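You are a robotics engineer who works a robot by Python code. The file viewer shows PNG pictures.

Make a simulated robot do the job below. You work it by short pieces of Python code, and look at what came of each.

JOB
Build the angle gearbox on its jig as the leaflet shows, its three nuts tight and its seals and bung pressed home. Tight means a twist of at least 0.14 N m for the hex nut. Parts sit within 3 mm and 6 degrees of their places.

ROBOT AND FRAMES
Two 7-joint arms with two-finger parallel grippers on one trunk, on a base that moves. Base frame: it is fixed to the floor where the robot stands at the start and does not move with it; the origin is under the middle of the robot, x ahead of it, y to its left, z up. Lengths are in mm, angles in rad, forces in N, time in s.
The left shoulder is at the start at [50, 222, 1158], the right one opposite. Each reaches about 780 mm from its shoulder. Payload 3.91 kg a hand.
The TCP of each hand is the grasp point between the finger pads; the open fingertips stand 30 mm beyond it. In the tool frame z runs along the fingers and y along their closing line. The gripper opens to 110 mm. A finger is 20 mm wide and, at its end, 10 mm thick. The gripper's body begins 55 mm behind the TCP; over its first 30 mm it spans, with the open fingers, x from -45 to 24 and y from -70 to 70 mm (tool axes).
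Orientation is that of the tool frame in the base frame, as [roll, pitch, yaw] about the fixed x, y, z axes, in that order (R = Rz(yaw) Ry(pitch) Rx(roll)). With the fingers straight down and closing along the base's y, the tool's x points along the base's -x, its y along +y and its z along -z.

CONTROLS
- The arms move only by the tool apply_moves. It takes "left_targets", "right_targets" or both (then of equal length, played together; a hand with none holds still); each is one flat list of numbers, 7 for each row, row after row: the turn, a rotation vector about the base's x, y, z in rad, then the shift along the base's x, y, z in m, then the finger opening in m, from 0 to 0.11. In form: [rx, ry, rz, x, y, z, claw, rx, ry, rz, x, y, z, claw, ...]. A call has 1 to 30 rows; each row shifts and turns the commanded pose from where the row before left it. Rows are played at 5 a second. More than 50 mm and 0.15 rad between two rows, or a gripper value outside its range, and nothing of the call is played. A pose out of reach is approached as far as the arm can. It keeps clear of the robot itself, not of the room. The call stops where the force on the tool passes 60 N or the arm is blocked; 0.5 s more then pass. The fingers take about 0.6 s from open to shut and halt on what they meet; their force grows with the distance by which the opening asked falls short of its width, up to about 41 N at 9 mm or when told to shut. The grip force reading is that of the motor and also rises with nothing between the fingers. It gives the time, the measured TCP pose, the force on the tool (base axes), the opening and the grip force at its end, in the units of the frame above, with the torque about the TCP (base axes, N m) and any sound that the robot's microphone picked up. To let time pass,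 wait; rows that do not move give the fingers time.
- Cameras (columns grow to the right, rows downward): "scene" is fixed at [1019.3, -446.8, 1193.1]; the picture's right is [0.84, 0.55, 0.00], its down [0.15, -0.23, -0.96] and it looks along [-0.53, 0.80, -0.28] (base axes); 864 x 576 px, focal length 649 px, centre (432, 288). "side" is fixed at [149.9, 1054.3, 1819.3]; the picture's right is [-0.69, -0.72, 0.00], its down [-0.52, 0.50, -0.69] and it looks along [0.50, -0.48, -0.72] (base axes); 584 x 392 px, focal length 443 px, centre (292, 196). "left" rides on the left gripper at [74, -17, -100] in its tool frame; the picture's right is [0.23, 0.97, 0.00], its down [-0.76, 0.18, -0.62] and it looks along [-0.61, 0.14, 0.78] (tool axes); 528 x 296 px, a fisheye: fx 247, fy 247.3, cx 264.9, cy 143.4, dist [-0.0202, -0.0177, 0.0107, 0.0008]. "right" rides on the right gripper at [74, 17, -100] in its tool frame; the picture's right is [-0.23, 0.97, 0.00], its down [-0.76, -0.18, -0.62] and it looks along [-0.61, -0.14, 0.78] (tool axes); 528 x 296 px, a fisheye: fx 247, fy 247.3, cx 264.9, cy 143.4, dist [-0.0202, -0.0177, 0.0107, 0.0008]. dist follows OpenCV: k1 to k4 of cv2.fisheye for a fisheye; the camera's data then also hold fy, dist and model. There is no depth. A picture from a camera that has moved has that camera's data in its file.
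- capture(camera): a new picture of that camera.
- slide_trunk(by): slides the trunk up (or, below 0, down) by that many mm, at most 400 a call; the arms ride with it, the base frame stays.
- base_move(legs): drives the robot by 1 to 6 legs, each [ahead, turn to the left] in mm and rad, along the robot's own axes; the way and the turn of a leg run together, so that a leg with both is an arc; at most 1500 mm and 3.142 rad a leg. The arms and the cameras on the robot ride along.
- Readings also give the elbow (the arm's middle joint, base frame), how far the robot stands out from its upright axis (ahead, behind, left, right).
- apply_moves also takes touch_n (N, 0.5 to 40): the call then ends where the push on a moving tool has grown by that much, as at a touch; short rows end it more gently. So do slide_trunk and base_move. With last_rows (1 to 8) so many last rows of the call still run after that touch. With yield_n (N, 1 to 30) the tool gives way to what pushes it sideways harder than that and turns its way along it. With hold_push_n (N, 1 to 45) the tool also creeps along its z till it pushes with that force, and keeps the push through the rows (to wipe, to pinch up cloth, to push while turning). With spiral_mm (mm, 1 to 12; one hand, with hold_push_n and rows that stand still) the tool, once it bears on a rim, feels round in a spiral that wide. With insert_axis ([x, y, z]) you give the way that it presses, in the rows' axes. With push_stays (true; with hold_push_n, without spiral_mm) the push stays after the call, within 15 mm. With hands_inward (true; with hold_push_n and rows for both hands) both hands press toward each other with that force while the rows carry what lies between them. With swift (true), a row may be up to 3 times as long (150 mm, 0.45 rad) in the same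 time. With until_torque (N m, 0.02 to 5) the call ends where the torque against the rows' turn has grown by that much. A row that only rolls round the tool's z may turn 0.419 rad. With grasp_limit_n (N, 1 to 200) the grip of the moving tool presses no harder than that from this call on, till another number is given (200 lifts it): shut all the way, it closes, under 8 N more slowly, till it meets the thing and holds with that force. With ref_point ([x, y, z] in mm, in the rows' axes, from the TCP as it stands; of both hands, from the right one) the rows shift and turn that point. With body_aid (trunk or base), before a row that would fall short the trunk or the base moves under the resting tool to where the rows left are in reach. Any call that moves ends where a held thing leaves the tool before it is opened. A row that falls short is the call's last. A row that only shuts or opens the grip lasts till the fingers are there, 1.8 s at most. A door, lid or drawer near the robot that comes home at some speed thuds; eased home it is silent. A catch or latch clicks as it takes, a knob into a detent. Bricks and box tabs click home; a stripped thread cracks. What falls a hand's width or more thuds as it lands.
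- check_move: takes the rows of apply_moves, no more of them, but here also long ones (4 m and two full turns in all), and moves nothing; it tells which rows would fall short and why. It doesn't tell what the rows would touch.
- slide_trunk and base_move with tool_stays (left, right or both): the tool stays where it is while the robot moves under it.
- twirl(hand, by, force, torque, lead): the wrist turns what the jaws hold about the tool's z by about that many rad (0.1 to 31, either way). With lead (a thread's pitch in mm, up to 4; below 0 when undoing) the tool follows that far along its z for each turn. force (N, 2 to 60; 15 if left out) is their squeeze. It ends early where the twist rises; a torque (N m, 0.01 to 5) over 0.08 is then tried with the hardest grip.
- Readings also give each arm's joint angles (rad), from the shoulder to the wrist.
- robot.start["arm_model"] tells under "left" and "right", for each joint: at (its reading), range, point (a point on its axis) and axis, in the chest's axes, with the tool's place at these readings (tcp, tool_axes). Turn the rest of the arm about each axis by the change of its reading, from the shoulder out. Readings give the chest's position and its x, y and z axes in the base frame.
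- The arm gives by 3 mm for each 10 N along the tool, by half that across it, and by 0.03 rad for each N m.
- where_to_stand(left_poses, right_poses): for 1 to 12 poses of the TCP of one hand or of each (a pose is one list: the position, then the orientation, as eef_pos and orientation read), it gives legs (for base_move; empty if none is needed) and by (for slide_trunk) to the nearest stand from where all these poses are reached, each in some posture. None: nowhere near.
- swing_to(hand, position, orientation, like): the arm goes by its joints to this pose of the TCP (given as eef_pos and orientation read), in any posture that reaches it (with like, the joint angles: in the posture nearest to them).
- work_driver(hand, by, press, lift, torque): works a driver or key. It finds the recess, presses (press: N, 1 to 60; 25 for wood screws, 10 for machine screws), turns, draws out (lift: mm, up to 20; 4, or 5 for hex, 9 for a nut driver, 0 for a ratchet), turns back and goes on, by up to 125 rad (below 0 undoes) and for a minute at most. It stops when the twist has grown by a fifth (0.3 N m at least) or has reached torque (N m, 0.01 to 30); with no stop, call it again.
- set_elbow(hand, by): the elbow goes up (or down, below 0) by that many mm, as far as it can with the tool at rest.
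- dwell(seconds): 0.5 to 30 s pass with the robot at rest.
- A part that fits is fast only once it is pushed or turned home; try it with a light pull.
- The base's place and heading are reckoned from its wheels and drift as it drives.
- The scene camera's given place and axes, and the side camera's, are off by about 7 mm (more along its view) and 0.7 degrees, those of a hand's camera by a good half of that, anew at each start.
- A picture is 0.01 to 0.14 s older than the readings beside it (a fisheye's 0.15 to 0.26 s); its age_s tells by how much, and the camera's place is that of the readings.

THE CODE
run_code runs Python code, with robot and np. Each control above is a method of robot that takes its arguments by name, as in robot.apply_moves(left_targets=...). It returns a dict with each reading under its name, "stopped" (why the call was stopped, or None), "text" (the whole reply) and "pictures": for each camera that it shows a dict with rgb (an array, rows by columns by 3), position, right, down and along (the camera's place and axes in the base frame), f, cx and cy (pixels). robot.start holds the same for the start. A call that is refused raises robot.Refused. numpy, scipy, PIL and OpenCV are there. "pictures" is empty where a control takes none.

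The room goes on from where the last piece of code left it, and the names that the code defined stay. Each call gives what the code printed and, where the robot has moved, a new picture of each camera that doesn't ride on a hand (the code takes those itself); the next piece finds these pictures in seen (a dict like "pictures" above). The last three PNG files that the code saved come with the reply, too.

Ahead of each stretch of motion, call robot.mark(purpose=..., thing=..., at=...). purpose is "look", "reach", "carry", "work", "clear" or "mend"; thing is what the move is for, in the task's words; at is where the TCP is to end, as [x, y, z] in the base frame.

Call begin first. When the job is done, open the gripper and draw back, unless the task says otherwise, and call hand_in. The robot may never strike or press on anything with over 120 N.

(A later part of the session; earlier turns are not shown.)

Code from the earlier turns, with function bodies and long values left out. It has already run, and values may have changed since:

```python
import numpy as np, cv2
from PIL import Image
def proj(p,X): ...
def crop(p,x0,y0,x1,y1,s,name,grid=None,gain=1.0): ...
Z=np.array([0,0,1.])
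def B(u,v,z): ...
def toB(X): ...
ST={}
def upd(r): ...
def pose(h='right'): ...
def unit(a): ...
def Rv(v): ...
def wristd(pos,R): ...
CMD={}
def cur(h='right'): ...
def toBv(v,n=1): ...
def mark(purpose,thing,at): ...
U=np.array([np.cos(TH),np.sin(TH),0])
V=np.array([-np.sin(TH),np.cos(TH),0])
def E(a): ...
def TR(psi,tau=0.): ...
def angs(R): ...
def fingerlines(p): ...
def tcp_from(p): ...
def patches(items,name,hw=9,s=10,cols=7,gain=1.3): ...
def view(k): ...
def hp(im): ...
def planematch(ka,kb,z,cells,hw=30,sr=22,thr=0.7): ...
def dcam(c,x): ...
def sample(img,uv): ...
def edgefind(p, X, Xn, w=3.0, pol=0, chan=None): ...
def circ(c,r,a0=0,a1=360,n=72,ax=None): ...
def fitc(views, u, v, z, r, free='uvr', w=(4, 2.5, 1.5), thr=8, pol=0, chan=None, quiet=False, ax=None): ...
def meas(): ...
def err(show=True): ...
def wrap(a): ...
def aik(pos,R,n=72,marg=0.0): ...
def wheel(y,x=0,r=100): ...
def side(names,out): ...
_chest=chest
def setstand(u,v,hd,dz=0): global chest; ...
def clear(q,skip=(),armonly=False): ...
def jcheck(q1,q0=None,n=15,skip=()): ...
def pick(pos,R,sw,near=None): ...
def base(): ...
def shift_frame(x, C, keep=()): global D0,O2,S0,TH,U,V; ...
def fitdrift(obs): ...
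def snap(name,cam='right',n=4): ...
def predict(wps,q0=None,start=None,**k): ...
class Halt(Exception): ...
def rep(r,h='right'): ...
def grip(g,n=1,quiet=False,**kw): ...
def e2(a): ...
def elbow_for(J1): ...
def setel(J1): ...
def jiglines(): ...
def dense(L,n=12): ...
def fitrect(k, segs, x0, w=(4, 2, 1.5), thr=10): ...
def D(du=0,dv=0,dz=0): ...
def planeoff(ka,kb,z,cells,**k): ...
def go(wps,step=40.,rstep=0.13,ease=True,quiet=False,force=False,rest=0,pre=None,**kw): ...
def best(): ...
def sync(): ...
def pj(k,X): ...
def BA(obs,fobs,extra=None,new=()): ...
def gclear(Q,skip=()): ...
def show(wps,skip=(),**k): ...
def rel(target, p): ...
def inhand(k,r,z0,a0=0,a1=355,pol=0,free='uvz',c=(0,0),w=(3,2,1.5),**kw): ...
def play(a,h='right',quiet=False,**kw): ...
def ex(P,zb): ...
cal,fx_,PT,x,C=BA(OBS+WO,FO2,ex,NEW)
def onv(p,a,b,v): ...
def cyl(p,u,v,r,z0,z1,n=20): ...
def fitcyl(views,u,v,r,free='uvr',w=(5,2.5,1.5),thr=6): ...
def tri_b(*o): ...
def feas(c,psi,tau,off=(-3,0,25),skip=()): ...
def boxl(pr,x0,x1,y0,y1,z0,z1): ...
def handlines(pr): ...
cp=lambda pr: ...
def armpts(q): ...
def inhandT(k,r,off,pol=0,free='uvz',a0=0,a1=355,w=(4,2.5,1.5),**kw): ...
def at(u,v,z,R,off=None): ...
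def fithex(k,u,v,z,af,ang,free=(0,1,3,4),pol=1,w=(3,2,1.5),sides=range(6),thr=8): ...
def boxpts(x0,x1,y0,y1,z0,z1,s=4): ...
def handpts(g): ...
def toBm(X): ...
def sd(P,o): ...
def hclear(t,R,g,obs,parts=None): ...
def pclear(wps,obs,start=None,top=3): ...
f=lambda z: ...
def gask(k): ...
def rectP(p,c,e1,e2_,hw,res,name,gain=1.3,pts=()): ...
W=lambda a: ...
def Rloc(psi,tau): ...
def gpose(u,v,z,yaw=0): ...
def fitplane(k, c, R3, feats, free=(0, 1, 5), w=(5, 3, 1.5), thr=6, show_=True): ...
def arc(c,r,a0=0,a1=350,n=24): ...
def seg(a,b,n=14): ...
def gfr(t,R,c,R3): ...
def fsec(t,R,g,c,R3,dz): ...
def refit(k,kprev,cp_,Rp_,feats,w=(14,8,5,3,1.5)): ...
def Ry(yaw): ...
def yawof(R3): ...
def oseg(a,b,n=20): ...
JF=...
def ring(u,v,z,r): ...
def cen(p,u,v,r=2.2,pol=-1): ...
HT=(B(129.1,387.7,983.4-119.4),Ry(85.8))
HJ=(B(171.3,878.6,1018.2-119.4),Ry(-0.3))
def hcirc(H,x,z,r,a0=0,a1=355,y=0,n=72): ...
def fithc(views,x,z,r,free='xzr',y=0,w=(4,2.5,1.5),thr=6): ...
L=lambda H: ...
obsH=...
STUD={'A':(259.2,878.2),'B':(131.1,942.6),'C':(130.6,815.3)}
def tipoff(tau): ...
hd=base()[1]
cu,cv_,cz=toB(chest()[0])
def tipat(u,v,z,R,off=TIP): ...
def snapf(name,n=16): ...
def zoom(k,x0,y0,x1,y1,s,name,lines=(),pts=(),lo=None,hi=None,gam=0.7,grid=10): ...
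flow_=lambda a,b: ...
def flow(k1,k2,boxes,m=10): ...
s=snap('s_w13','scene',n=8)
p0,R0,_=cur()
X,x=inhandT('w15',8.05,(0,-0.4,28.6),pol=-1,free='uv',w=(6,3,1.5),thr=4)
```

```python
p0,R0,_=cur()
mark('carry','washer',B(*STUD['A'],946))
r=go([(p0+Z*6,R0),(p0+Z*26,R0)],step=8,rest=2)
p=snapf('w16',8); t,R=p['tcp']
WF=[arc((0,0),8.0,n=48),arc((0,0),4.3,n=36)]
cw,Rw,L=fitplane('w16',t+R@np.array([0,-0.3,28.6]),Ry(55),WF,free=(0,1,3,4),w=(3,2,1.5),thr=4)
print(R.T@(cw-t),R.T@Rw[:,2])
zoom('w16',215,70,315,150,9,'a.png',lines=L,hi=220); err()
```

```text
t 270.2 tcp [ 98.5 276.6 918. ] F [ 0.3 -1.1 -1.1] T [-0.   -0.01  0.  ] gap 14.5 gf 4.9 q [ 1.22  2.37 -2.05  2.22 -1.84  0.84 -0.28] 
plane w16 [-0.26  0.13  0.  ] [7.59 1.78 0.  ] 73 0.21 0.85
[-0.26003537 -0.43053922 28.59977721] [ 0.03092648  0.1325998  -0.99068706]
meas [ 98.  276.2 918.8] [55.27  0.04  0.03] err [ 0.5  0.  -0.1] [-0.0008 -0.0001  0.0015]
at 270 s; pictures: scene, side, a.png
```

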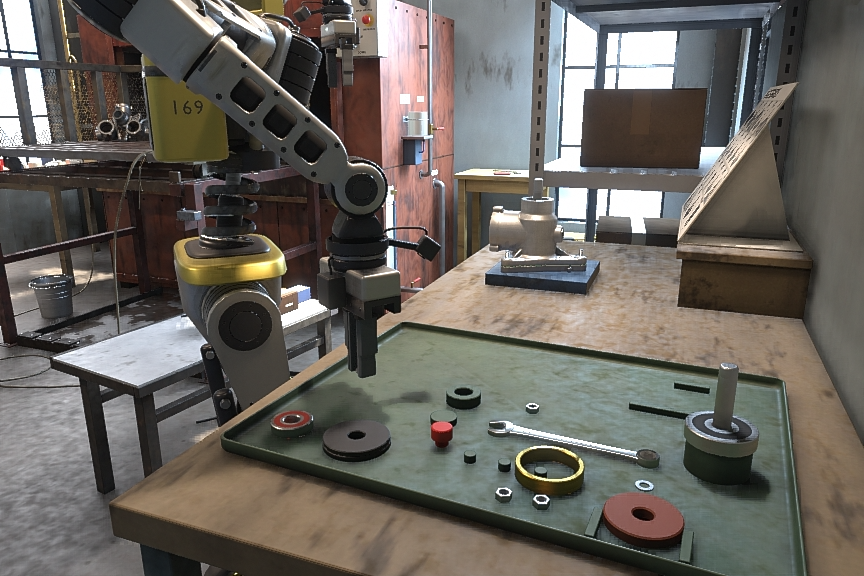

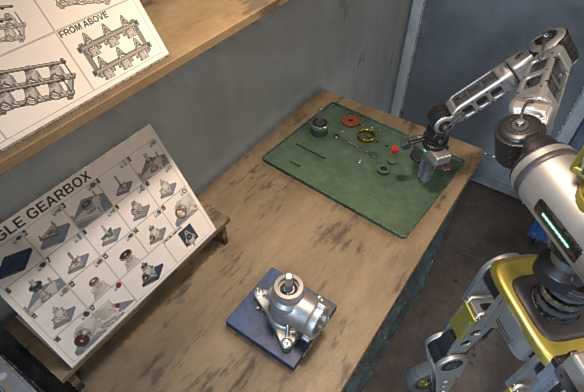

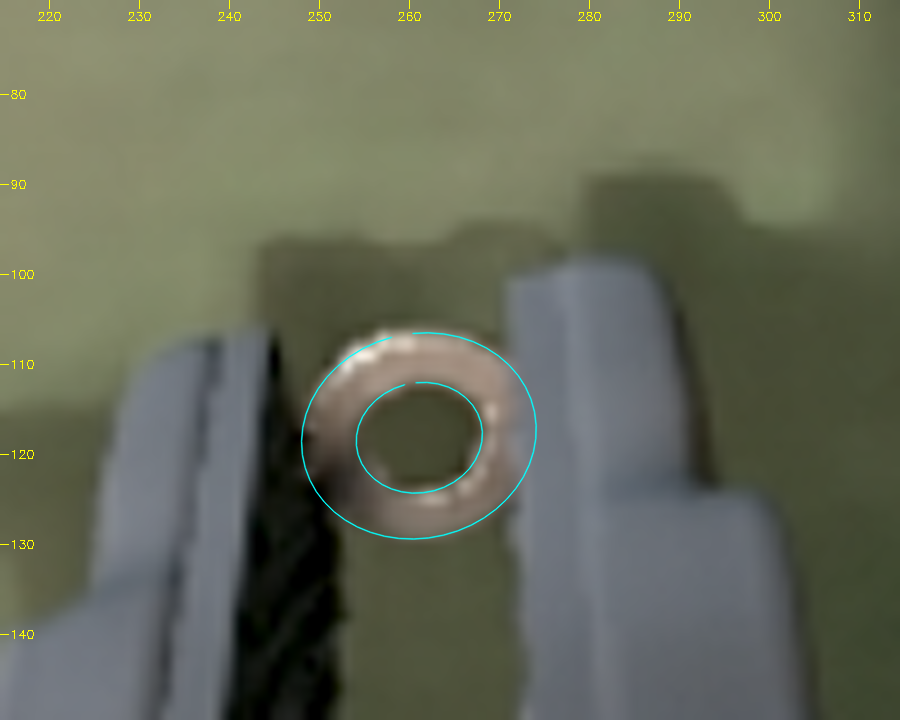

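```python
XW=np.array([0.35,-0.3,27.6]); nW=unit(np.array([0.02,0.11,-1.]))
def level(R,n):
    a=R@n; ax=np.cross(a,Z); return Rv(unit(ax)*np.arcsin(np.linalg.norm(ax)))@R
RA=level(TR(12,0),nW); sA=(259.8,878.2); print(angs(RA))
w=[(B(175,350,965),TR(50,0)),(B(300,600,1005),TR(30,0)),(B(285,810,1005),level(TR(16,0),nW)),(tipat(sA[0]+1,sA[1]-2,962,RA,XW),RA),(tipat(*sA,943,RA,XW),RA)]
pclear(w,obsH,top=3); q,st=show(w); pclear([(tipat(*sA,916,RA,XW),RA,22)],obsH,start=st)
r=go(w,step=40,rest=3)
err(); p=snapf('w17'); t,R=p['tcp']; cw=t+R@XW; print(toB(cw))
def studview(k,XW,name='c.png',hi=None,box=(238,70,290,140),ro=8.05,ri=4.25):
    t,R=view(k)['tcp']; cw=t+R@XW; below=np.array([cw[0],cw[1],926])
    zoom(k,*box,12,'a.png',hi=hi)
    zoom(k,*box,12,'b.png',hi=hi,lines=[circ(cw,ro),circ(cw,ri),circ(below,3.0),circ(below-Z*15,4.2)])
    side(['a.png','b.png'],name); print('held',toB(cw),'px below',proj(view(k),below).round(1),proj(view(k),below-Z*15).round(1),'z other',round(pose()[0][2]-t[2],1))
studview('w17',XW,box=(235,65,295,140))
```

```text
(np.float64(11.94), np.float64(1.15), np.float64(6.28))
[(10.7, 'box', 'neck', [258.0, 881.0, 970.0]), (23.8, 'f-', 'port', [258.0, 881.0, 970.0]), (28.2, 'f+', 'port', [258.0, 881.0, 970.0])]
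rows 18 worst 0.2 arm clear (51, 'jshaft') qend [ 1.42  0.13 -1.54  0.51 -1.73  1.52  0.97] margin [1.51 0.23 0.59 0.29 1.07 0.42 1.99] maxwd 577 elbow z 1198
   hand clear (9, 'jhous')
[(8.7, 'box', 'neck', [258.0, 881.0, 944.0]), (9.0, 'box', 'cone', [258.0, 881.0, 944.0]), (11.4, 'box', 'body', [258.0, 881.0, 944.0])]
t 274.5 tcp [258.7 881.2 970.2] F [-0.4  0.3 -0.2] T [-0.03 -0.   -0.01] gap 14.5 gf 5.5 q [ 1.42  0.12 -1.55  0.48 -1.72  1.52  0.96] 
meas [257.2 880.4 971. ] [11.85  1.26  6.54] err [-1.2 -0.3  0.6] [-0.0041 -0.0027 -0.0014]
[258.7 877.8 943.6]
held [258.7 877.8 943.6] px below [[258.5 105. ]] [[256.7  95.6]] z other -0.8
at 275 s; pictures: scene, side, c.png
```

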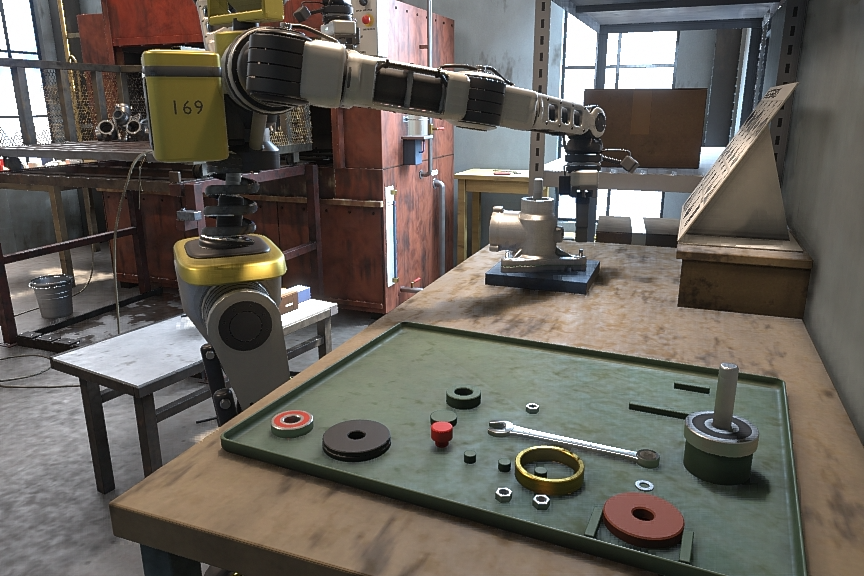

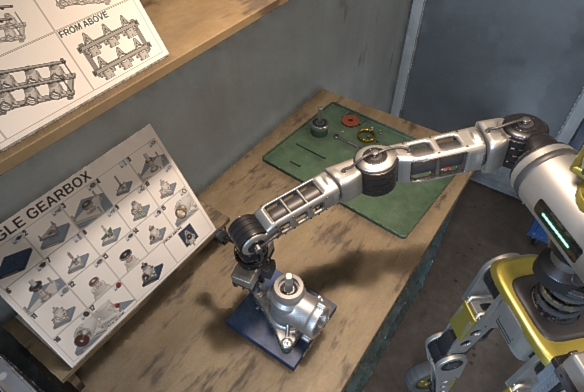

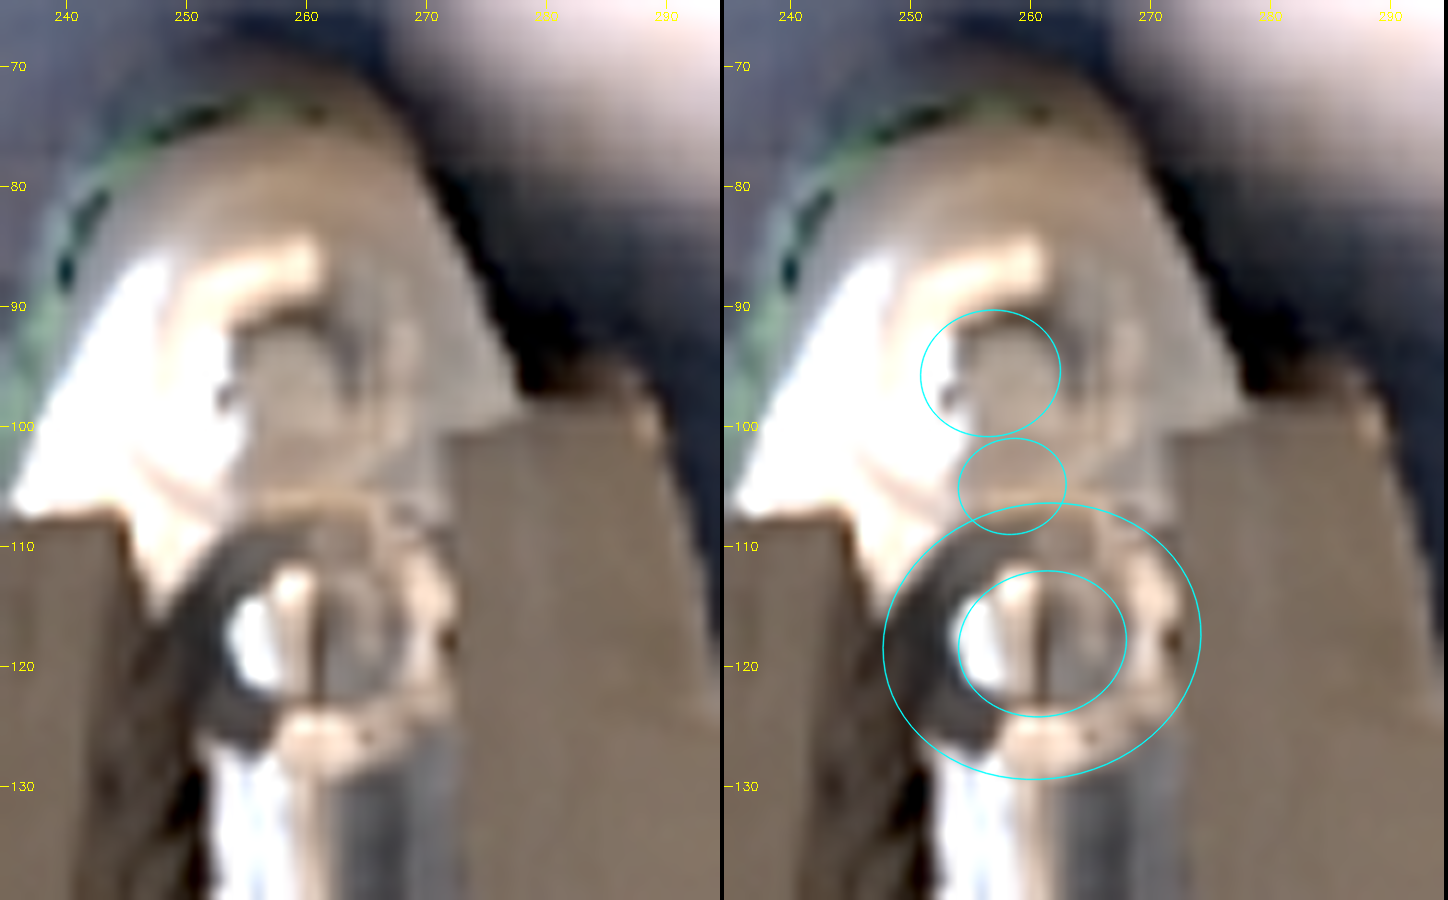

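```python
p0,R0,_=cur(); sh=D(0,-0.9,0)
r=go([(p0+sh-Z*6,R0),(p0+sh-Z*12,R0)],step=5,ease=False,rest=2)
p=snapf('w18'); studview('w18',XW,box=(235,75,295,145)); err()
```

```text
t 275.6 tcp [257.8 879.6 957. ] F [-0.5 -0.3 -0.2] T [-0.01  0.01  0.02] gap 14.5 gf 5.2 q [ 1.4   0.1  -1.56  0.45 -1.73  1.49  0.94] 
held [258.7 878.1 929.2] px below [[260.5 115.6]] [[258.4 104.6]] z other 0.3
meas [257.2 880.7 956.7] [11.71  1.16  6.48] err [-1.1  0.9 -1.8] [-0.0035 -0.0008 -0.0039]
at 276 s; pictures: scene, side, c.png
```

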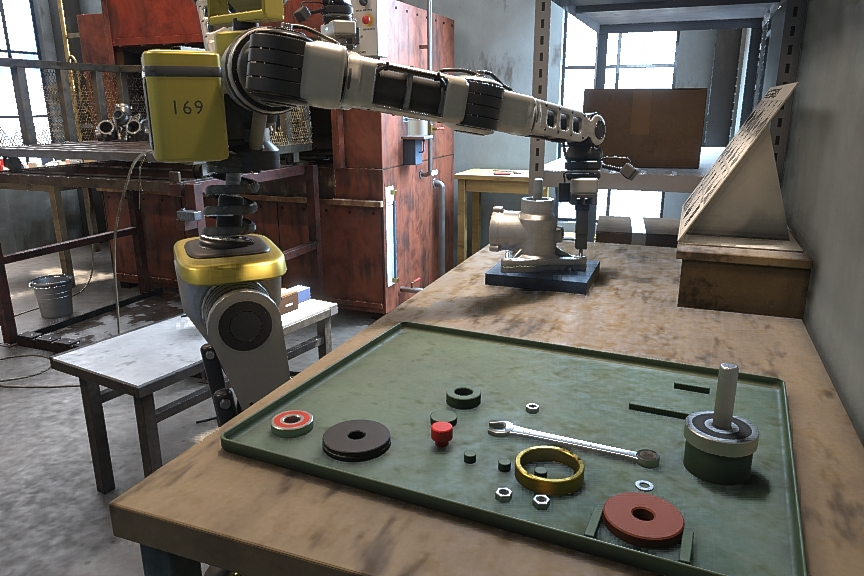

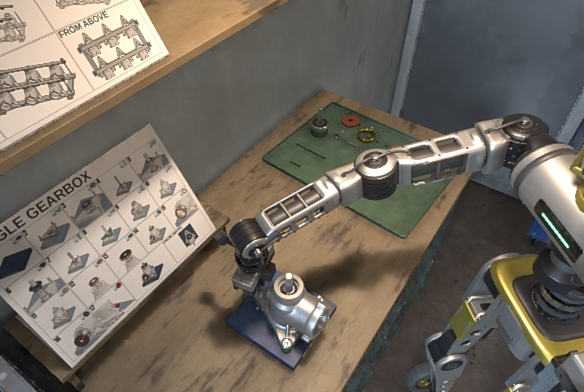

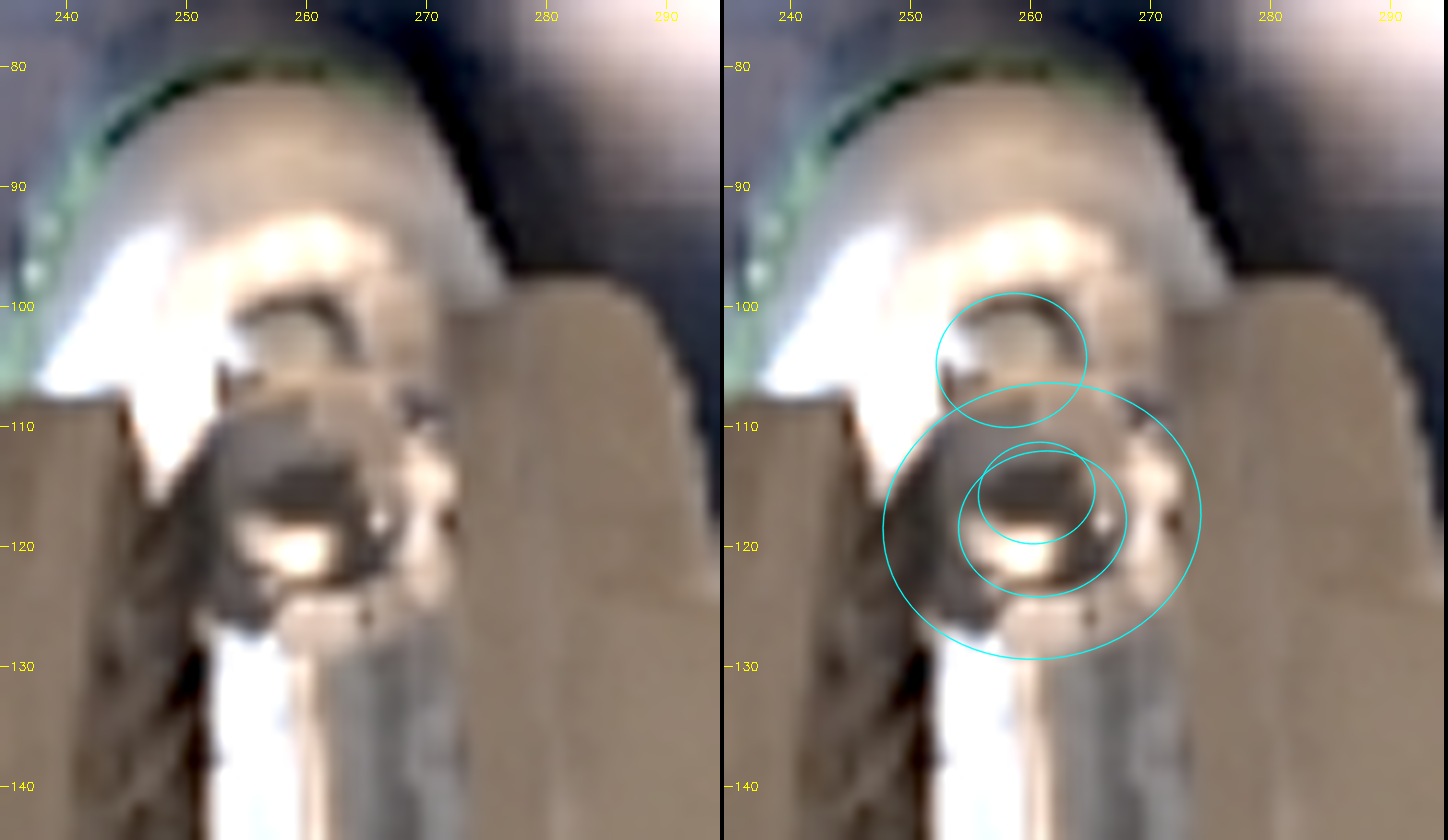

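```python
p0,R0,_=cur()
r=go([(p0+D(0.3,0,-13),R0)],step=2.2,ease=False,touch_n=2.5)
p=snapf('w19'); studview('w19',XW,box=(235,80,295,145)); err()
```

```text
t 277.2 tcp [259.5 881.7 944.1] F [ 0.   0.1 -0.3] T [ 0.02 -0.02 -0.01] gap 14.5 gf 5.6 q [ 1.38  0.05 -1.56  0.35 -1.73  1.47  0.9 ] 
held [259.8 877.1 917.3] px below [[262.5 125.8]] [[260.  113.1]] z other -0.7
meas [258.4 879.7 944.8] [11.84  1.06  6.54] err [-0.3 -0.1 -0.7] [-0.0048  0.0007 -0.0019]
at 277 s; pictures: scene, side, c.png
```

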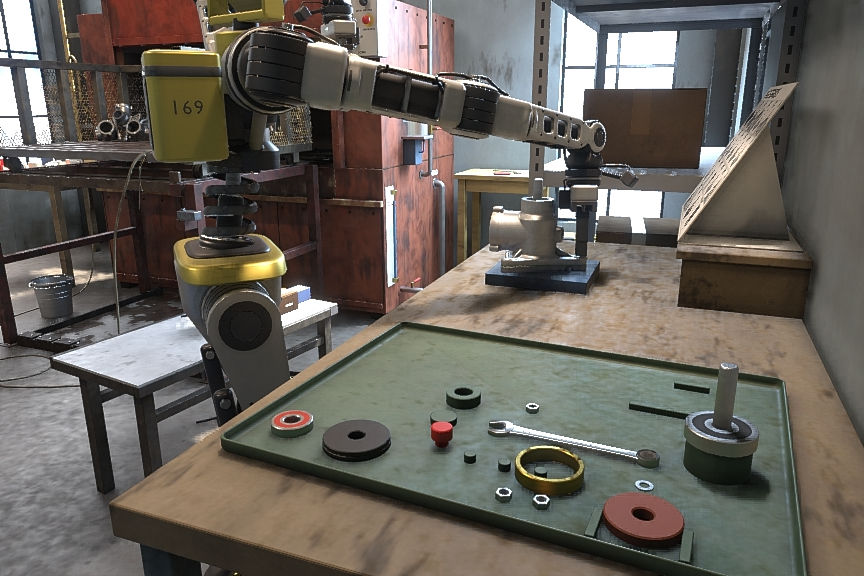

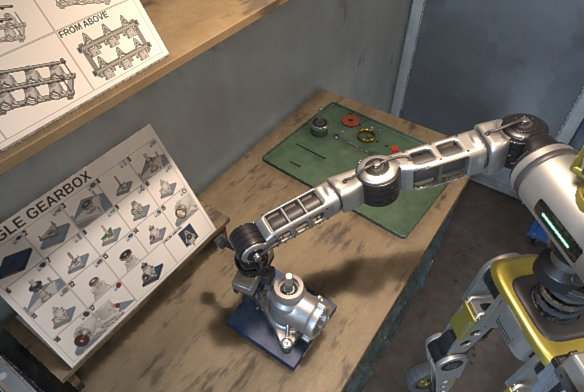

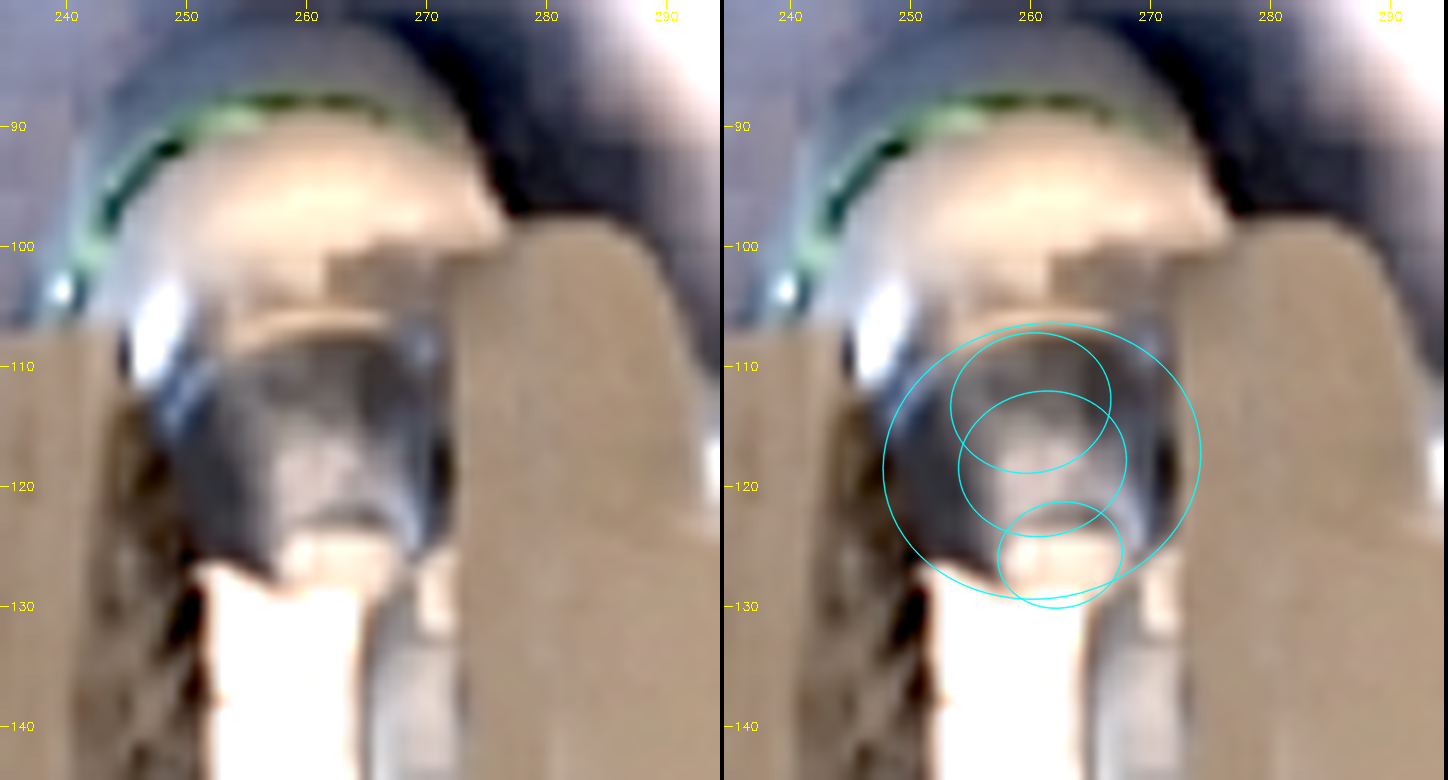

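```python
p0,R0,_=cur()
mark('clear','washer',p0+Z*20)
r=play([[0,0,0,0,0,0,0.022]],grasp_limit_n=200)
r=go([(p0+Z*22,R0,24)],step=12,rest=2)
p=snapf('w20',8); zoom('w20',215,50,305,140,8,'a.png',hi=200)
W2=(427,186.1); RW=TR(-5,3); X2=np.array([-5.,-0.4,28.4])
obsT={'cshaft':(488,242,8.6,970),'cb':(488,242,31.5,909),'seal':(430,130,31,874),'wr':(435,226,11,873),'ring':(345,176,31,879)}
p0,R0,_=cur()
w=[(B(275,860,1000),TR(10,1),24),(B(350,640,1010),TR(4,2),24),(B(420,380,1020),TR(-2,3),24),(B(420,230,1015),TR(-5,3),24),(tipat(*W2,865.6+18+60,RW,X2),RW,24)]
pclear(w,dict(obsH,**obsT),top=3); show(w)
print(hclear(tipat(*W2,865.6,RW,X2),RW,21,obsT)[:4])
setstand(cu,cv_,hd+0.3,25); print(wristd(tipat(*W2,865.6,RW,X2),RW)); chest=_chest; print(wristd(w[-1][0],RW))
```

```text
t 277.8 tcp [259.4 881.7 944.1] F [-0.7 -0.5  0.3] T [-0.03 -0.01  0.02] gap 22.5 gf 0.0 q [ 1.38  0.05 -1.56  0.35 -1.73  1.47  0.9 ] 
t 278.7 tcp [258.8 880.3 965.9] F [-0.1 -0.4 -0.2] T [-0.03  0.02  0.  ] gap 23.4 gf 0.1 q [ 1.41  0.12 -1.55  0.48 -1.72  1.5   0.95] 
[(14.4, 'box', 'neck', [261.0, 877.0, 974.0]), (25.9, 'f-', 'port', [261.0, 877.0, 974.0]), (31.9, 'box', 'shaft', [261.0, 877.0, 974.0])]
rows 19 worst 2.3 arm clear (71, 'jshaft') qend [ 1.15  1.3  -1.59  0.14 -1.15  1.35 -0.32] margin [1.52 0.66 0.98 0.1  1.16 0.49 1.9 ] maxwd 590 elbow z 1202
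   hand clear (30, 'jig')
[(3.7, 'f+', 'seal'), (9.3, 'f-', 'wr'), (22.7, 'body', 'cshaft'), (24.1, 'f-', 'cb')]
592.5280061220978
589.6477420862814
at 279 s; pictures: scene, side, a.png
```

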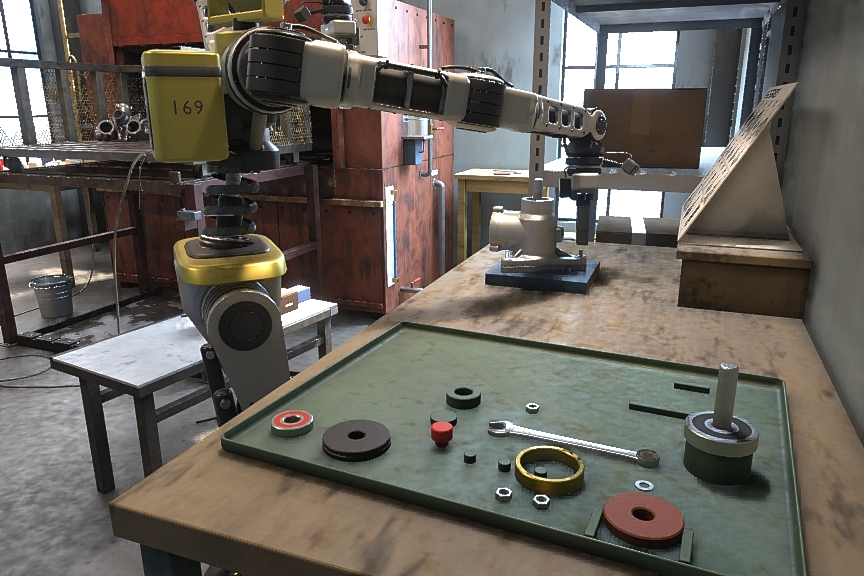

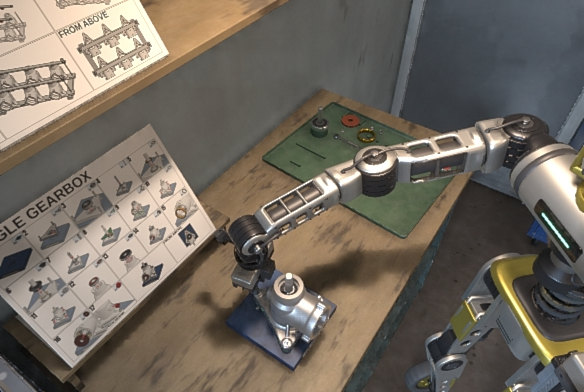

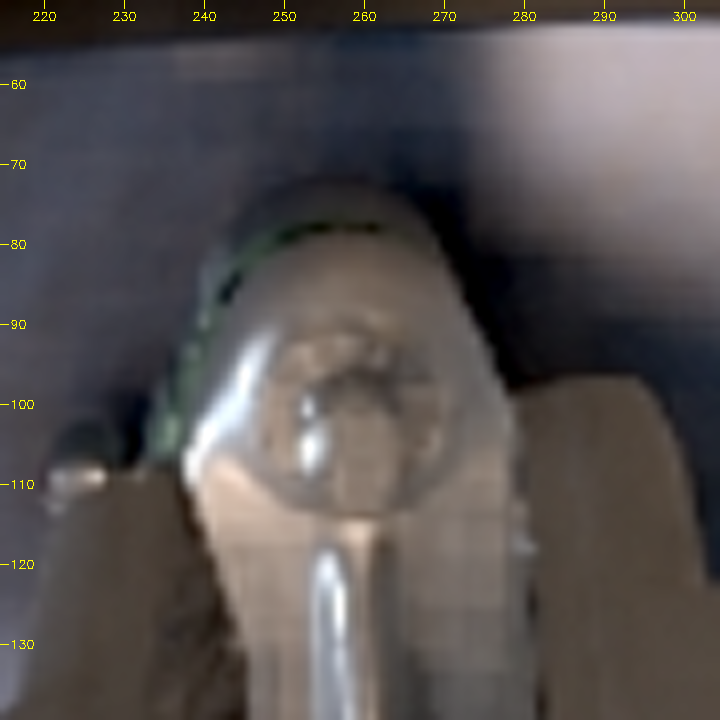

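```python
def floorview(k,z,name):
    p=view(k); u0,u1,v0,v1,res=-1300,300,-700,1500,3.
    uu,vv=np.meshgrid(np.arange(u1,u0,-res),np.arange(v1,v0,-res),indexing='ij'); X=B(0,0,z)+uu[...,None]*U+vv[...,None]*V
    Xf=X.reshape(-1,3); uv=proj(p,Xf); bad=((Xf-p['position'])@p['along'])/np.linalg.norm(Xf-p['position'],axis=1)<0.35; uv[bad]=-10
    uv=uv.reshape(*uu.shape,2).astype(np.float32); im=np.clip(cv2.remap(p['rgb'].astype(np.uint8),uv[...,0],uv[...,1],cv2.INTER_CUBIC)*1.3,0,255).astype(np.uint8).copy()
    for x in range(-1200,300,200): Y=int((u1-x)/res); cv2.putText(im,str(x),(2,Y+4),0,0.4,(255,255,0),1); cv2.line(im,(40,Y),(50,Y),(255,255,0),1)
    for y in range(-600,1500,200): Xx=int((v1-y)/res); cv2.putText(im,str(y),(Xx-12,12),0,0.4,(255,255,0),1); cv2.line(im,(Xx,14),(Xx,24),(255,255,0),1)
    cv2.circle(im,(int((v1-569)/res),int((u1+293.5)/res)),int(293/res),(0,255,255),1)
    Image.fromarray(im).save(name)
floorview('h4',0,'a.png'); floorview('h1',0,'b.png'); side(['a.png','b.png'],'c.png')
floorview('d_h7',0,'a.png'); floorview('k14',0,'b.png'); side(['a.png','b.png'],'d.png')
print(toB(ST['left_eef_pos']),toB(ST['left_elbow']))
```

```text
[-302.6  974.2 1262. ] [-588.1  930.6 1421.2]
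at 279 s; pictures: c.png, d.png
```

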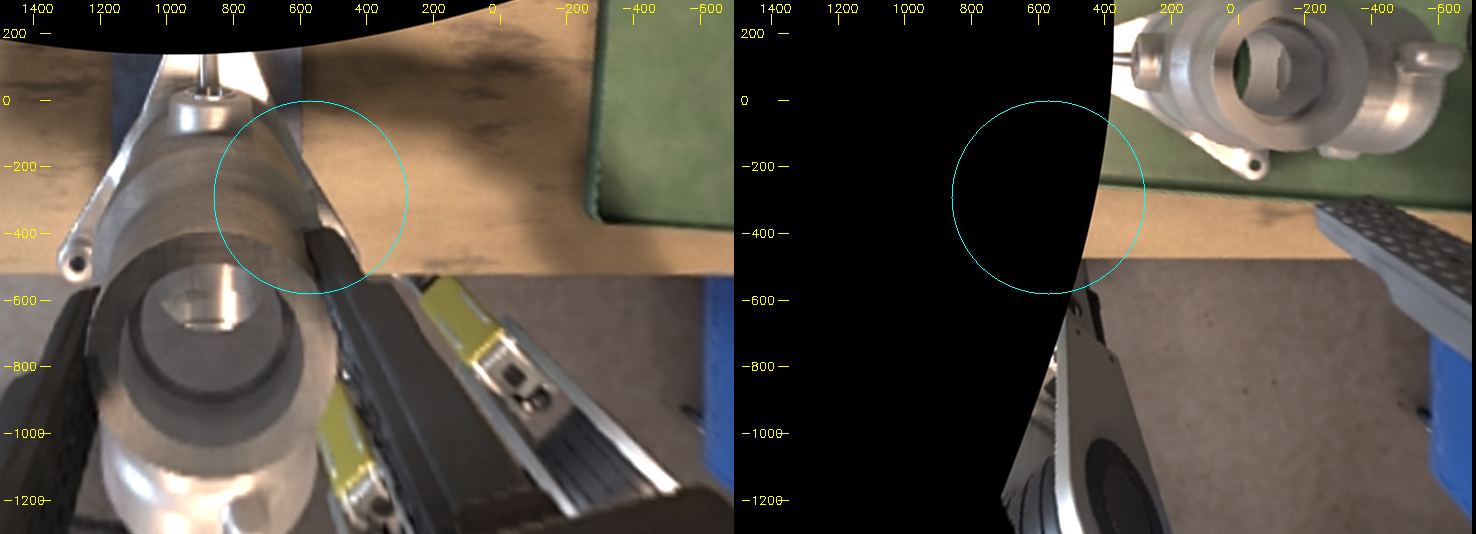

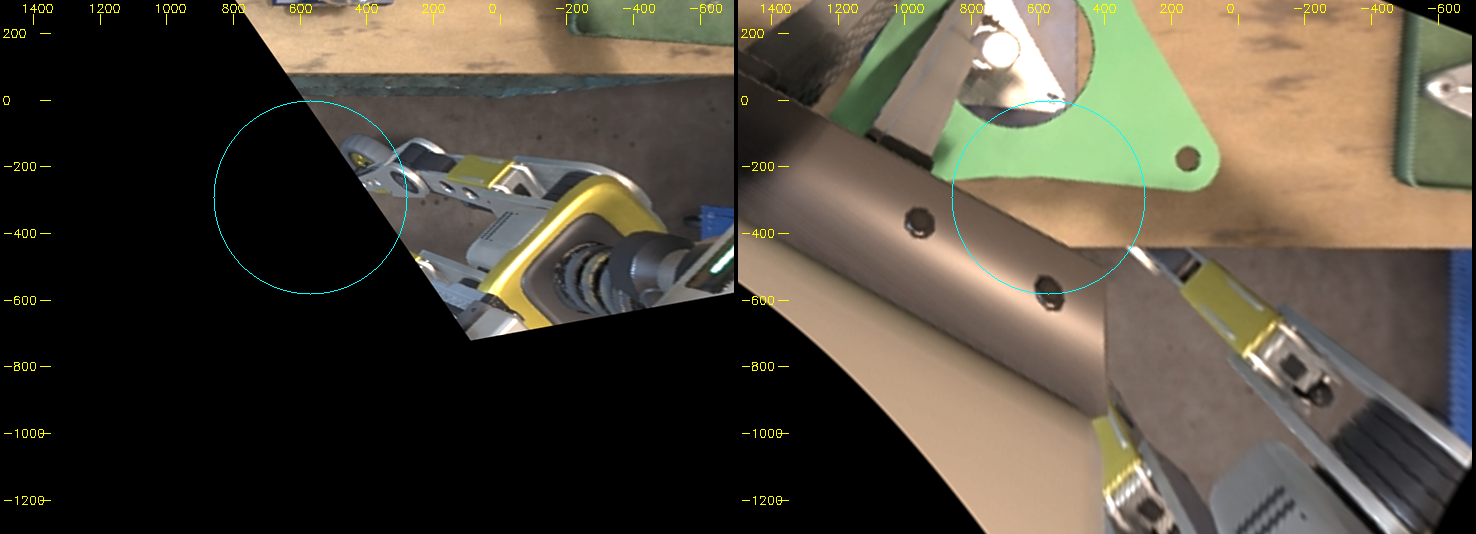

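```python
def Rside(roll,yaw=0,pitch=0):
    # fingers along +u; roll 0: camera on top, +90: camera toward +v
    R=TR(0,90); R=Rv(-U*np.radians(roll))@R
    return Rv(Z*np.radians(yaw))@Rv(V*np.radians(pitch))@R
print(toBv(Rside(90)[:,0],2),toBv(Rside(90)[:,2],2))
tests={'W2':(B(427,186,894),TR(-5,0)),'N1':(B(299,299,895),TR(20,0)),'N2':(B(313,126,895),TR(20,0)),'N3':(B(346,127,895),TR(20,0)),'RB':(B(69,168,896),TR(20,0)),'BS':(B(149,163,896),TR(20,0)),
'cart':(B(488,242,965),TR(-20,0)),'cart8':(B(484,243,965),TR(-20,8)),'seal':(B(430,130,899),TR(-30,0)),'seal6':(B(428,131,899),TR(-30,6)),'ring':(B(345,176,898),TR(0,0)),
'A':(B(260,878,943),TR(0,0)),'B0':(B(131,943,943),TR(110,0)),'B12':(B(131,948,943),TR(100,-12)),'B20':(B(131,952,943),TR(90,-20)),'C':(B(131,815,943),TR(95,0)),
'side0':(B(0,879,953),Rside(0)),'side1':(B(70,879,953),Rside(0))}
for (v0,h,dz) in((470,55,25),(470,62,25),(470,70,25),(440,70,25),(470,90,25)):
    setstand(-291,v0,h,dz); row=[]
    for k,(t_,R_) in tests.items():
        S=aik(t_,R_,36,0.08); S=S[(S[:,5]>0)&(S[:,2]<0.3)]
        if not k.startswith('side'): S=S[(S[:,7]<0)&(S[:,7]>-125)]
        row.append('%s:%d/%d%s'%(k,wristd(t_,R_),len(S),('[%d,%d]'%(S[0][7],S[-1][7]) if len(S) else '')))
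    print(v0,h,' '.join(row))
chest=_chest
```

```text
[0. 1. 0.] [ 1. -0.  0.]
470 55 W2:553/12[-120,-10] N1:400/12[-120,-10] N2:480/12[-120,-10] N3:507/12[-120,-10] RB:279/1[-10,-10] BS:332/3[-29,-10] cart:586/8[-120,-49] cart8:556/11[-110,-10] seal:577/5[-49,-10] seal6:555/12[-120,-10] ring:482/12[-120,-10] A:602/0 B0:600/0 B12:639/0 B20:670/0 C:483/8[-120,-49] side0:557/0 side1:547/2[-160,-150]
470 62 W2:555/12[-120,-10] N1:398/12[-120,-10] N2:487/12[-120,-10] N3:513/12[-120,-10] RB:295/0 BS:344/1[-10,-10] cart:584/11[-120,-10] cart8:554/12[-120,-10] seal:581/9[-120,-10] seal6:560/12[-120,-10] ring:486/12[-120,-10] A:575/9[-120,-40] B0:572/9[-120,-40] B12:611/0 B20:642/0 C:455/8[-120,-49] side0:535/0 side1:524/3[-180,-160]
470 70 W2:563/12[-120,-10] N1:402/9[-90,-10] N2:501/7[-70,-10] N3:526/12[-120,-10] RB:319/0 BS:364/0 cart:588/0 cart8:558/12[-120,-10] seal:592/0 seal6:570/11[-120,-20] ring:497/12[-120,-10] A:546/8[-120,-49] B0:541/8[-120,-49] B12:580/9[-120,-40] B20:611/0 C:425/7[-120,-60] side0:510/1[-180,-180] side1:497/4[-180,170]
440 70 W2:550/12[-120,-10] N1:393/10[-100,-10] N2:483/7[-70,-10] N3:509/12[-120,-10] RB:293/0 BS:341/0 cart:579/12[-120,-10] cart8:548/12[-120,-10] seal:576/10[-120,-29] seal6:555/12[-120,-10] ring:482/12[-120,-10] A:571/8[-120,-49] B0:569/9[-120,-40] B12:608/0 B20:639/0 C:451/8[-120,-49] side0:536/1[-170,-170] side1:524/3[-180,-160]
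470 90 W2:605/0 N1:440/1[-10,-10] N2:557/0 N3:579/1[-40,-40] RB:390/0 BS:429/0 cart:622/0 cart8:592/0 seal:640/0 seal6:618/0 ring:546/0 A:488/11[-120,-10] B0:470/9[-120,-29] B12:508/6[-110,-60] B20:539/6[-100,-49] C:359/10[-120,-20] side0:443/3[-180,170] side1:429/4[-180,170]
at 279 s; pictures: none, as the robot has not moved
```

```python
w=[(B(272,862,1005),TR(8,0),24),(B(315,640,1035),TR(-3,0),24),(B(290,330,1040),TR(-18,0),24)]
pclear(w,obsH); q,st=show(w)
mark('reach','washer',B(*W2,894))
r=go(w,step=45)
print(base())
r=upd(robot.base_move(legs=[[0,float(np.radians(44.6))],[-81,0],[0,float(np.radians(-28))]])); CMD.pop('right',None); rep(r); print(base())
```

```text
[(14.7, 'box', 'neck', [261.0, 878.0, 974.0]), (25.5, 'f-', 'port', [261.0, 878.0, 974.0]), (31.8, 'box', 'shaft', [261.0, 878.0, 974.0])]
rows 15 worst 0.1 arm clear (71, 'jshaft') qend [ 1.39  1.94 -1.5   1.74 -1.52  1.46  0.9 ] margin [1.5  0.63 1.04 0.63 1.17 0.43 1.76] maxwd 567 elbow z 1207
   hand clear (31, 'jig')
t 282.1 tcp [ 288.6  332.5 1039.5] F [ 0.3 -0.7  0.2] T [ 0.    0.   -0.03] gap 23.4 gf 0.1 q [ 1.39  1.94 -1.49  1.74 -1.52  1.47  0.91] 
(array([-293.5,  569.2]), np.float64(45.4))
t 286.9 tcp [ 329.6  420.3 1038.3] F [ 0.8  0.2 -0.1] T [ 0.04 -0.02 -0.01] gap 23.4 gf 0.1 q [ 1.38  1.94 -1.49  1.74 -1.52  1.47  0.91] 
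(array([-293.2,  490.1]), np.float64(61.2))
at 287 s; pictures: scene, side
```

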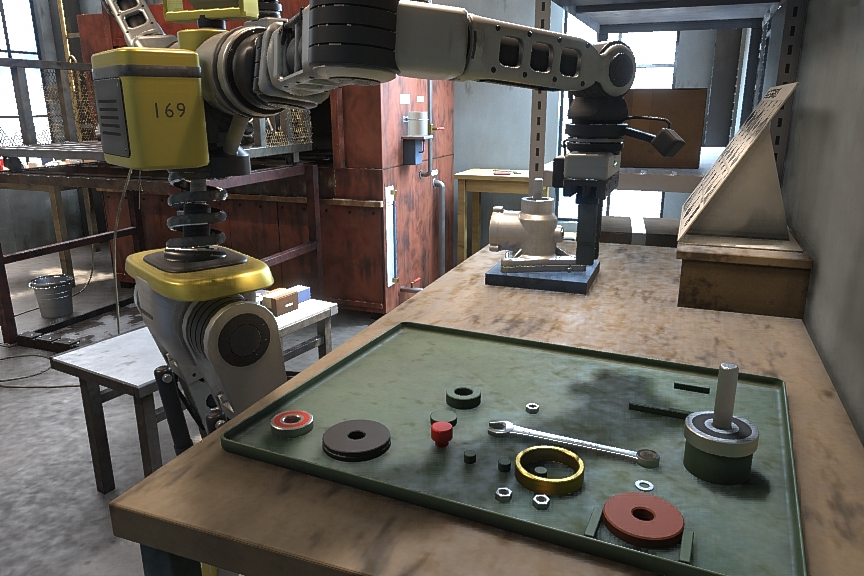

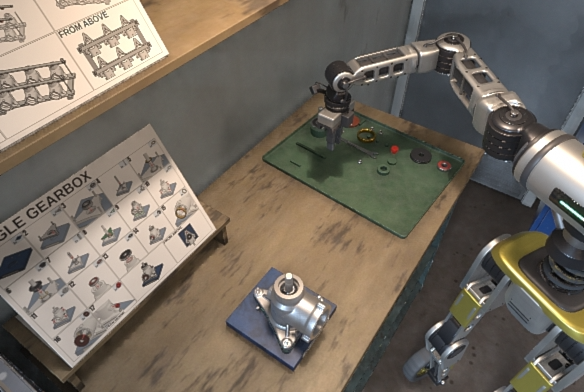

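```python
p=snapf('n1',6); print(list(PT.keys()))
K={'bung':B(230.1,192.5,883.6),'cup':B(220,291,877),'N1':B(298.8,298.7,870),'N2':B(313.1,125.7,870),'N3':B(346,126.7,870),'peg':B(266,174.6,870.4),'RB':B(69.3,168,873.9),'top':B(172,879,1056)}
for k in('J1','J2','J3','J4'): K[k]=PT[k]
items=[(k,dict(p,rgb=p['rgb'].astype(np.uint8)),proj(p,X)[0]) for k,X in K.items() if 5<proj(p,X)[0][0]<523 and 5<proj(p,X)[0][1]<291]
patches(items,'b.png',hw=12,s=8,cols=6)
zoom('n1',0,0,528,296,2.5,'a.png',pts=list(K.values()),grid=50,lo=0,hi=230)
```

```text
['J1', 'J2', 'J3', 'J4', 'P1', 'P2', 'bu', 'gA', 'gB', 'gC', 'hB', 'ht', 'nut2', 'nut3', 'pc', 'rb', 'sA', 'sA2', 'sB', 'sB2', 'sC', 'sC2', 'sh', 'tu', 'wa1', 'wa3']
at 287 s; pictures: b.png, a.png
```

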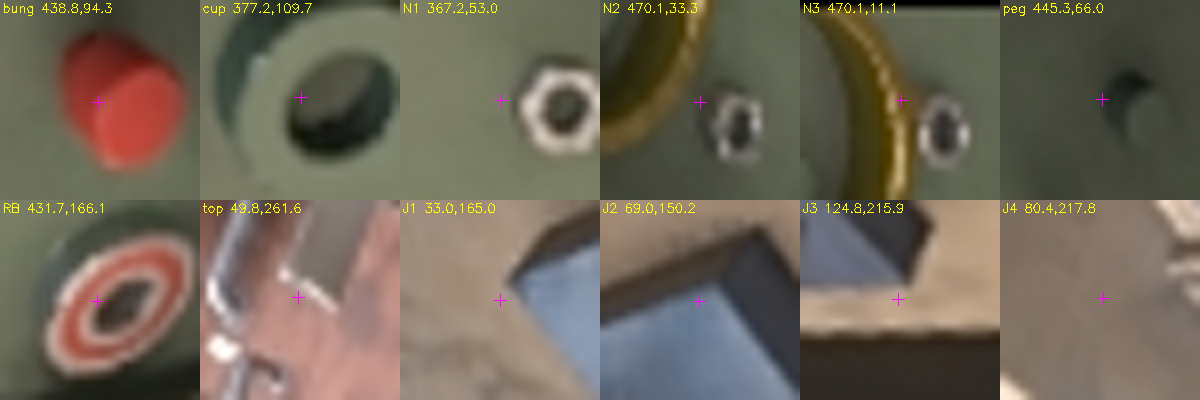

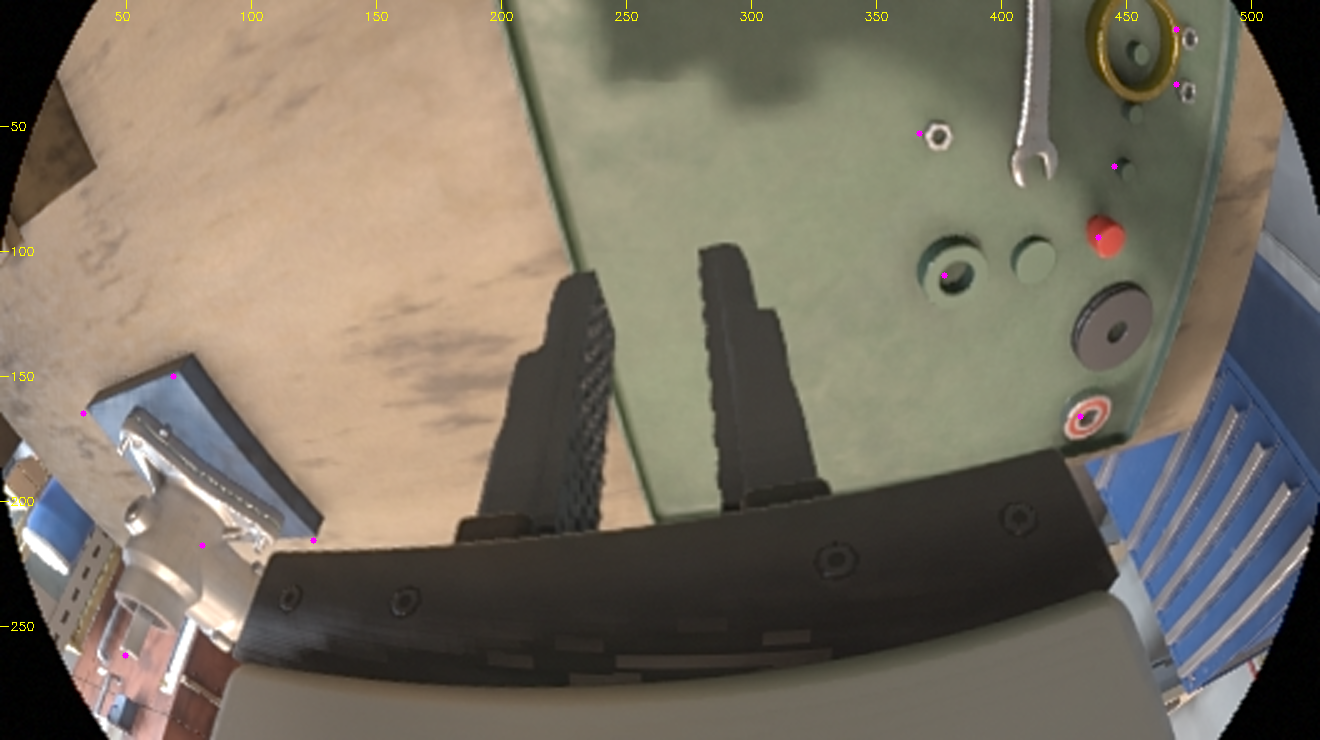

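```python
def pp_(k,dx,dy): u,v=proj(view('n1'),K[k])[0]; return (K[k],'n1',u+dx/8,v+dy/8)
obs=[pp_('bung',38,14),pp_('N1',66,9),pp_('N2',39,27),pp_('N3',43,32),pp_('peg',48,22),pp_('RB',22,6),pp_('top',9,-8),pp_('J1',9,-15),pp_('J2',15,-13),pp_('J3',10,-15)]
x,C=fitdrift(obs)
def shiftall(x,C,keep):
    global HT,HJ
    Rz=Rv([0,0,x[2]]); T=lambda X:Rz@(np.array(X,float)-C)+C+np.array([x[0],x[1],0])
    HT=(T(HT[0]),Rz@HT[1]); HJ=(T(HJ[0]),Rz@HJ[1]); shift_frame(x,C,keep=keep)
shiftall(x,C,('n1',))
def Ry(yaw): return Rv([0,0,np.radians(yaw)])@np.stack([U,V,Z],1)
print(base(),toB(pose()[0]),angs(pose()[1]))
cj,Rj,Lj=fitplane('n1',B(190.5,879,885.2),Ry(0),[JF[0],JF[3]],free=(0,1,5),w=(2,1.5),thr=10)
```

```text
drift [-0.3183 -4.1244 -0.012 ] [ 0.2  0.1  0.2  0.2 -0.2  0.1 -0.2 -0.1 -1.  -0.3  0.2  0.  -0.5  0.6 -0.7 -0.4  0.3 -0.6  0.8  1. ]
(array([-292.3,  494.2]), np.float64(61.9)) [ 331.4  431.9 1038.3] (np.float64(-1.43), np.float64(-0.29), np.float64(-0.15))
plane n1 [-0.31  0.04  0.  ] [0.   0.   0.07] 78 0.05 0.97
at 287 s; pictures: none, as the robot has not moved
```

```python
sync(); RW=TR(-5,0); print(wristd(B(*W2,894),RW))
w=[(B(395,270,1010),TR(-4,0),24),(B(422,192,955),RW,24),(B(W2[0],W2[1],912),RW,24)]
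pclear(w,obsT); q,st=show(w); show([(B(*W2,894),RW)],q0=q,start=st)
r=go(w,step=36,rest=3)
err(); p=snapf('w21',6)
x=fitc(['w21'],*W2,865.6,7.95,'uv',w=(8,4,2,1.5),pol=-1,thr=4)
zoom('w21',170,40,360,170,6,'a.png',lines=[circ(B(*x[:3]),x[3]),circ(B(430,130,873),31)],hi=220)
```

```text
580.126049305745
[(8.4, 'f+', 'seal', [427.0, 186.0, 912.0]), (11.7, 'f-', 'wr', [427.0, 186.0, 912.0]), (23.3, 'body', 'cshaft', [427.0, 186.0, 912.0])]
rows 9 worst 0.3 arm clear (70, 'cart') qend [ 2.19  1.84 -2.54  0.54 -1.33  1.25 -0.09] margin [0.78 0.54 0.03 0.5  1.35 0.54 2.16] maxwd 576 elbow z 1187
   hand clear (26, 'cartb')
rows 1 worst 0.2 arm clear (58, 'cart') qend [ 2.54  1.9  -2.54  0.45 -1.67  1.32 -0.13] margin [0.43 0.66 0.03 0.41 1.19 0.69 2.87] maxwd 580 elbow z 1159
   hand clear (23, 'cart')
t 290.6 tcp [427.7 185.3 914.9] F [-0.3 -0.2  0.4] T [-0.   -0.01 -0.03] gap 23.4 gf 0.0 q [ 2.16  1.83 -2.54  0.53 -1.29  1.25 -0.1 ] 
meas [426.6 186.  914.2] [-5.13  0.17  0.04] err [-0.4 -0.1  2.2] [-0.001  -0.0028 -0.0023]
{'u': 425.45, 'v': 192.28, 'z': 865.6, 'r': 7.95} n 72 med 0.12 inl 1.0
at 291 s; pictures: scene, side, a.png
```

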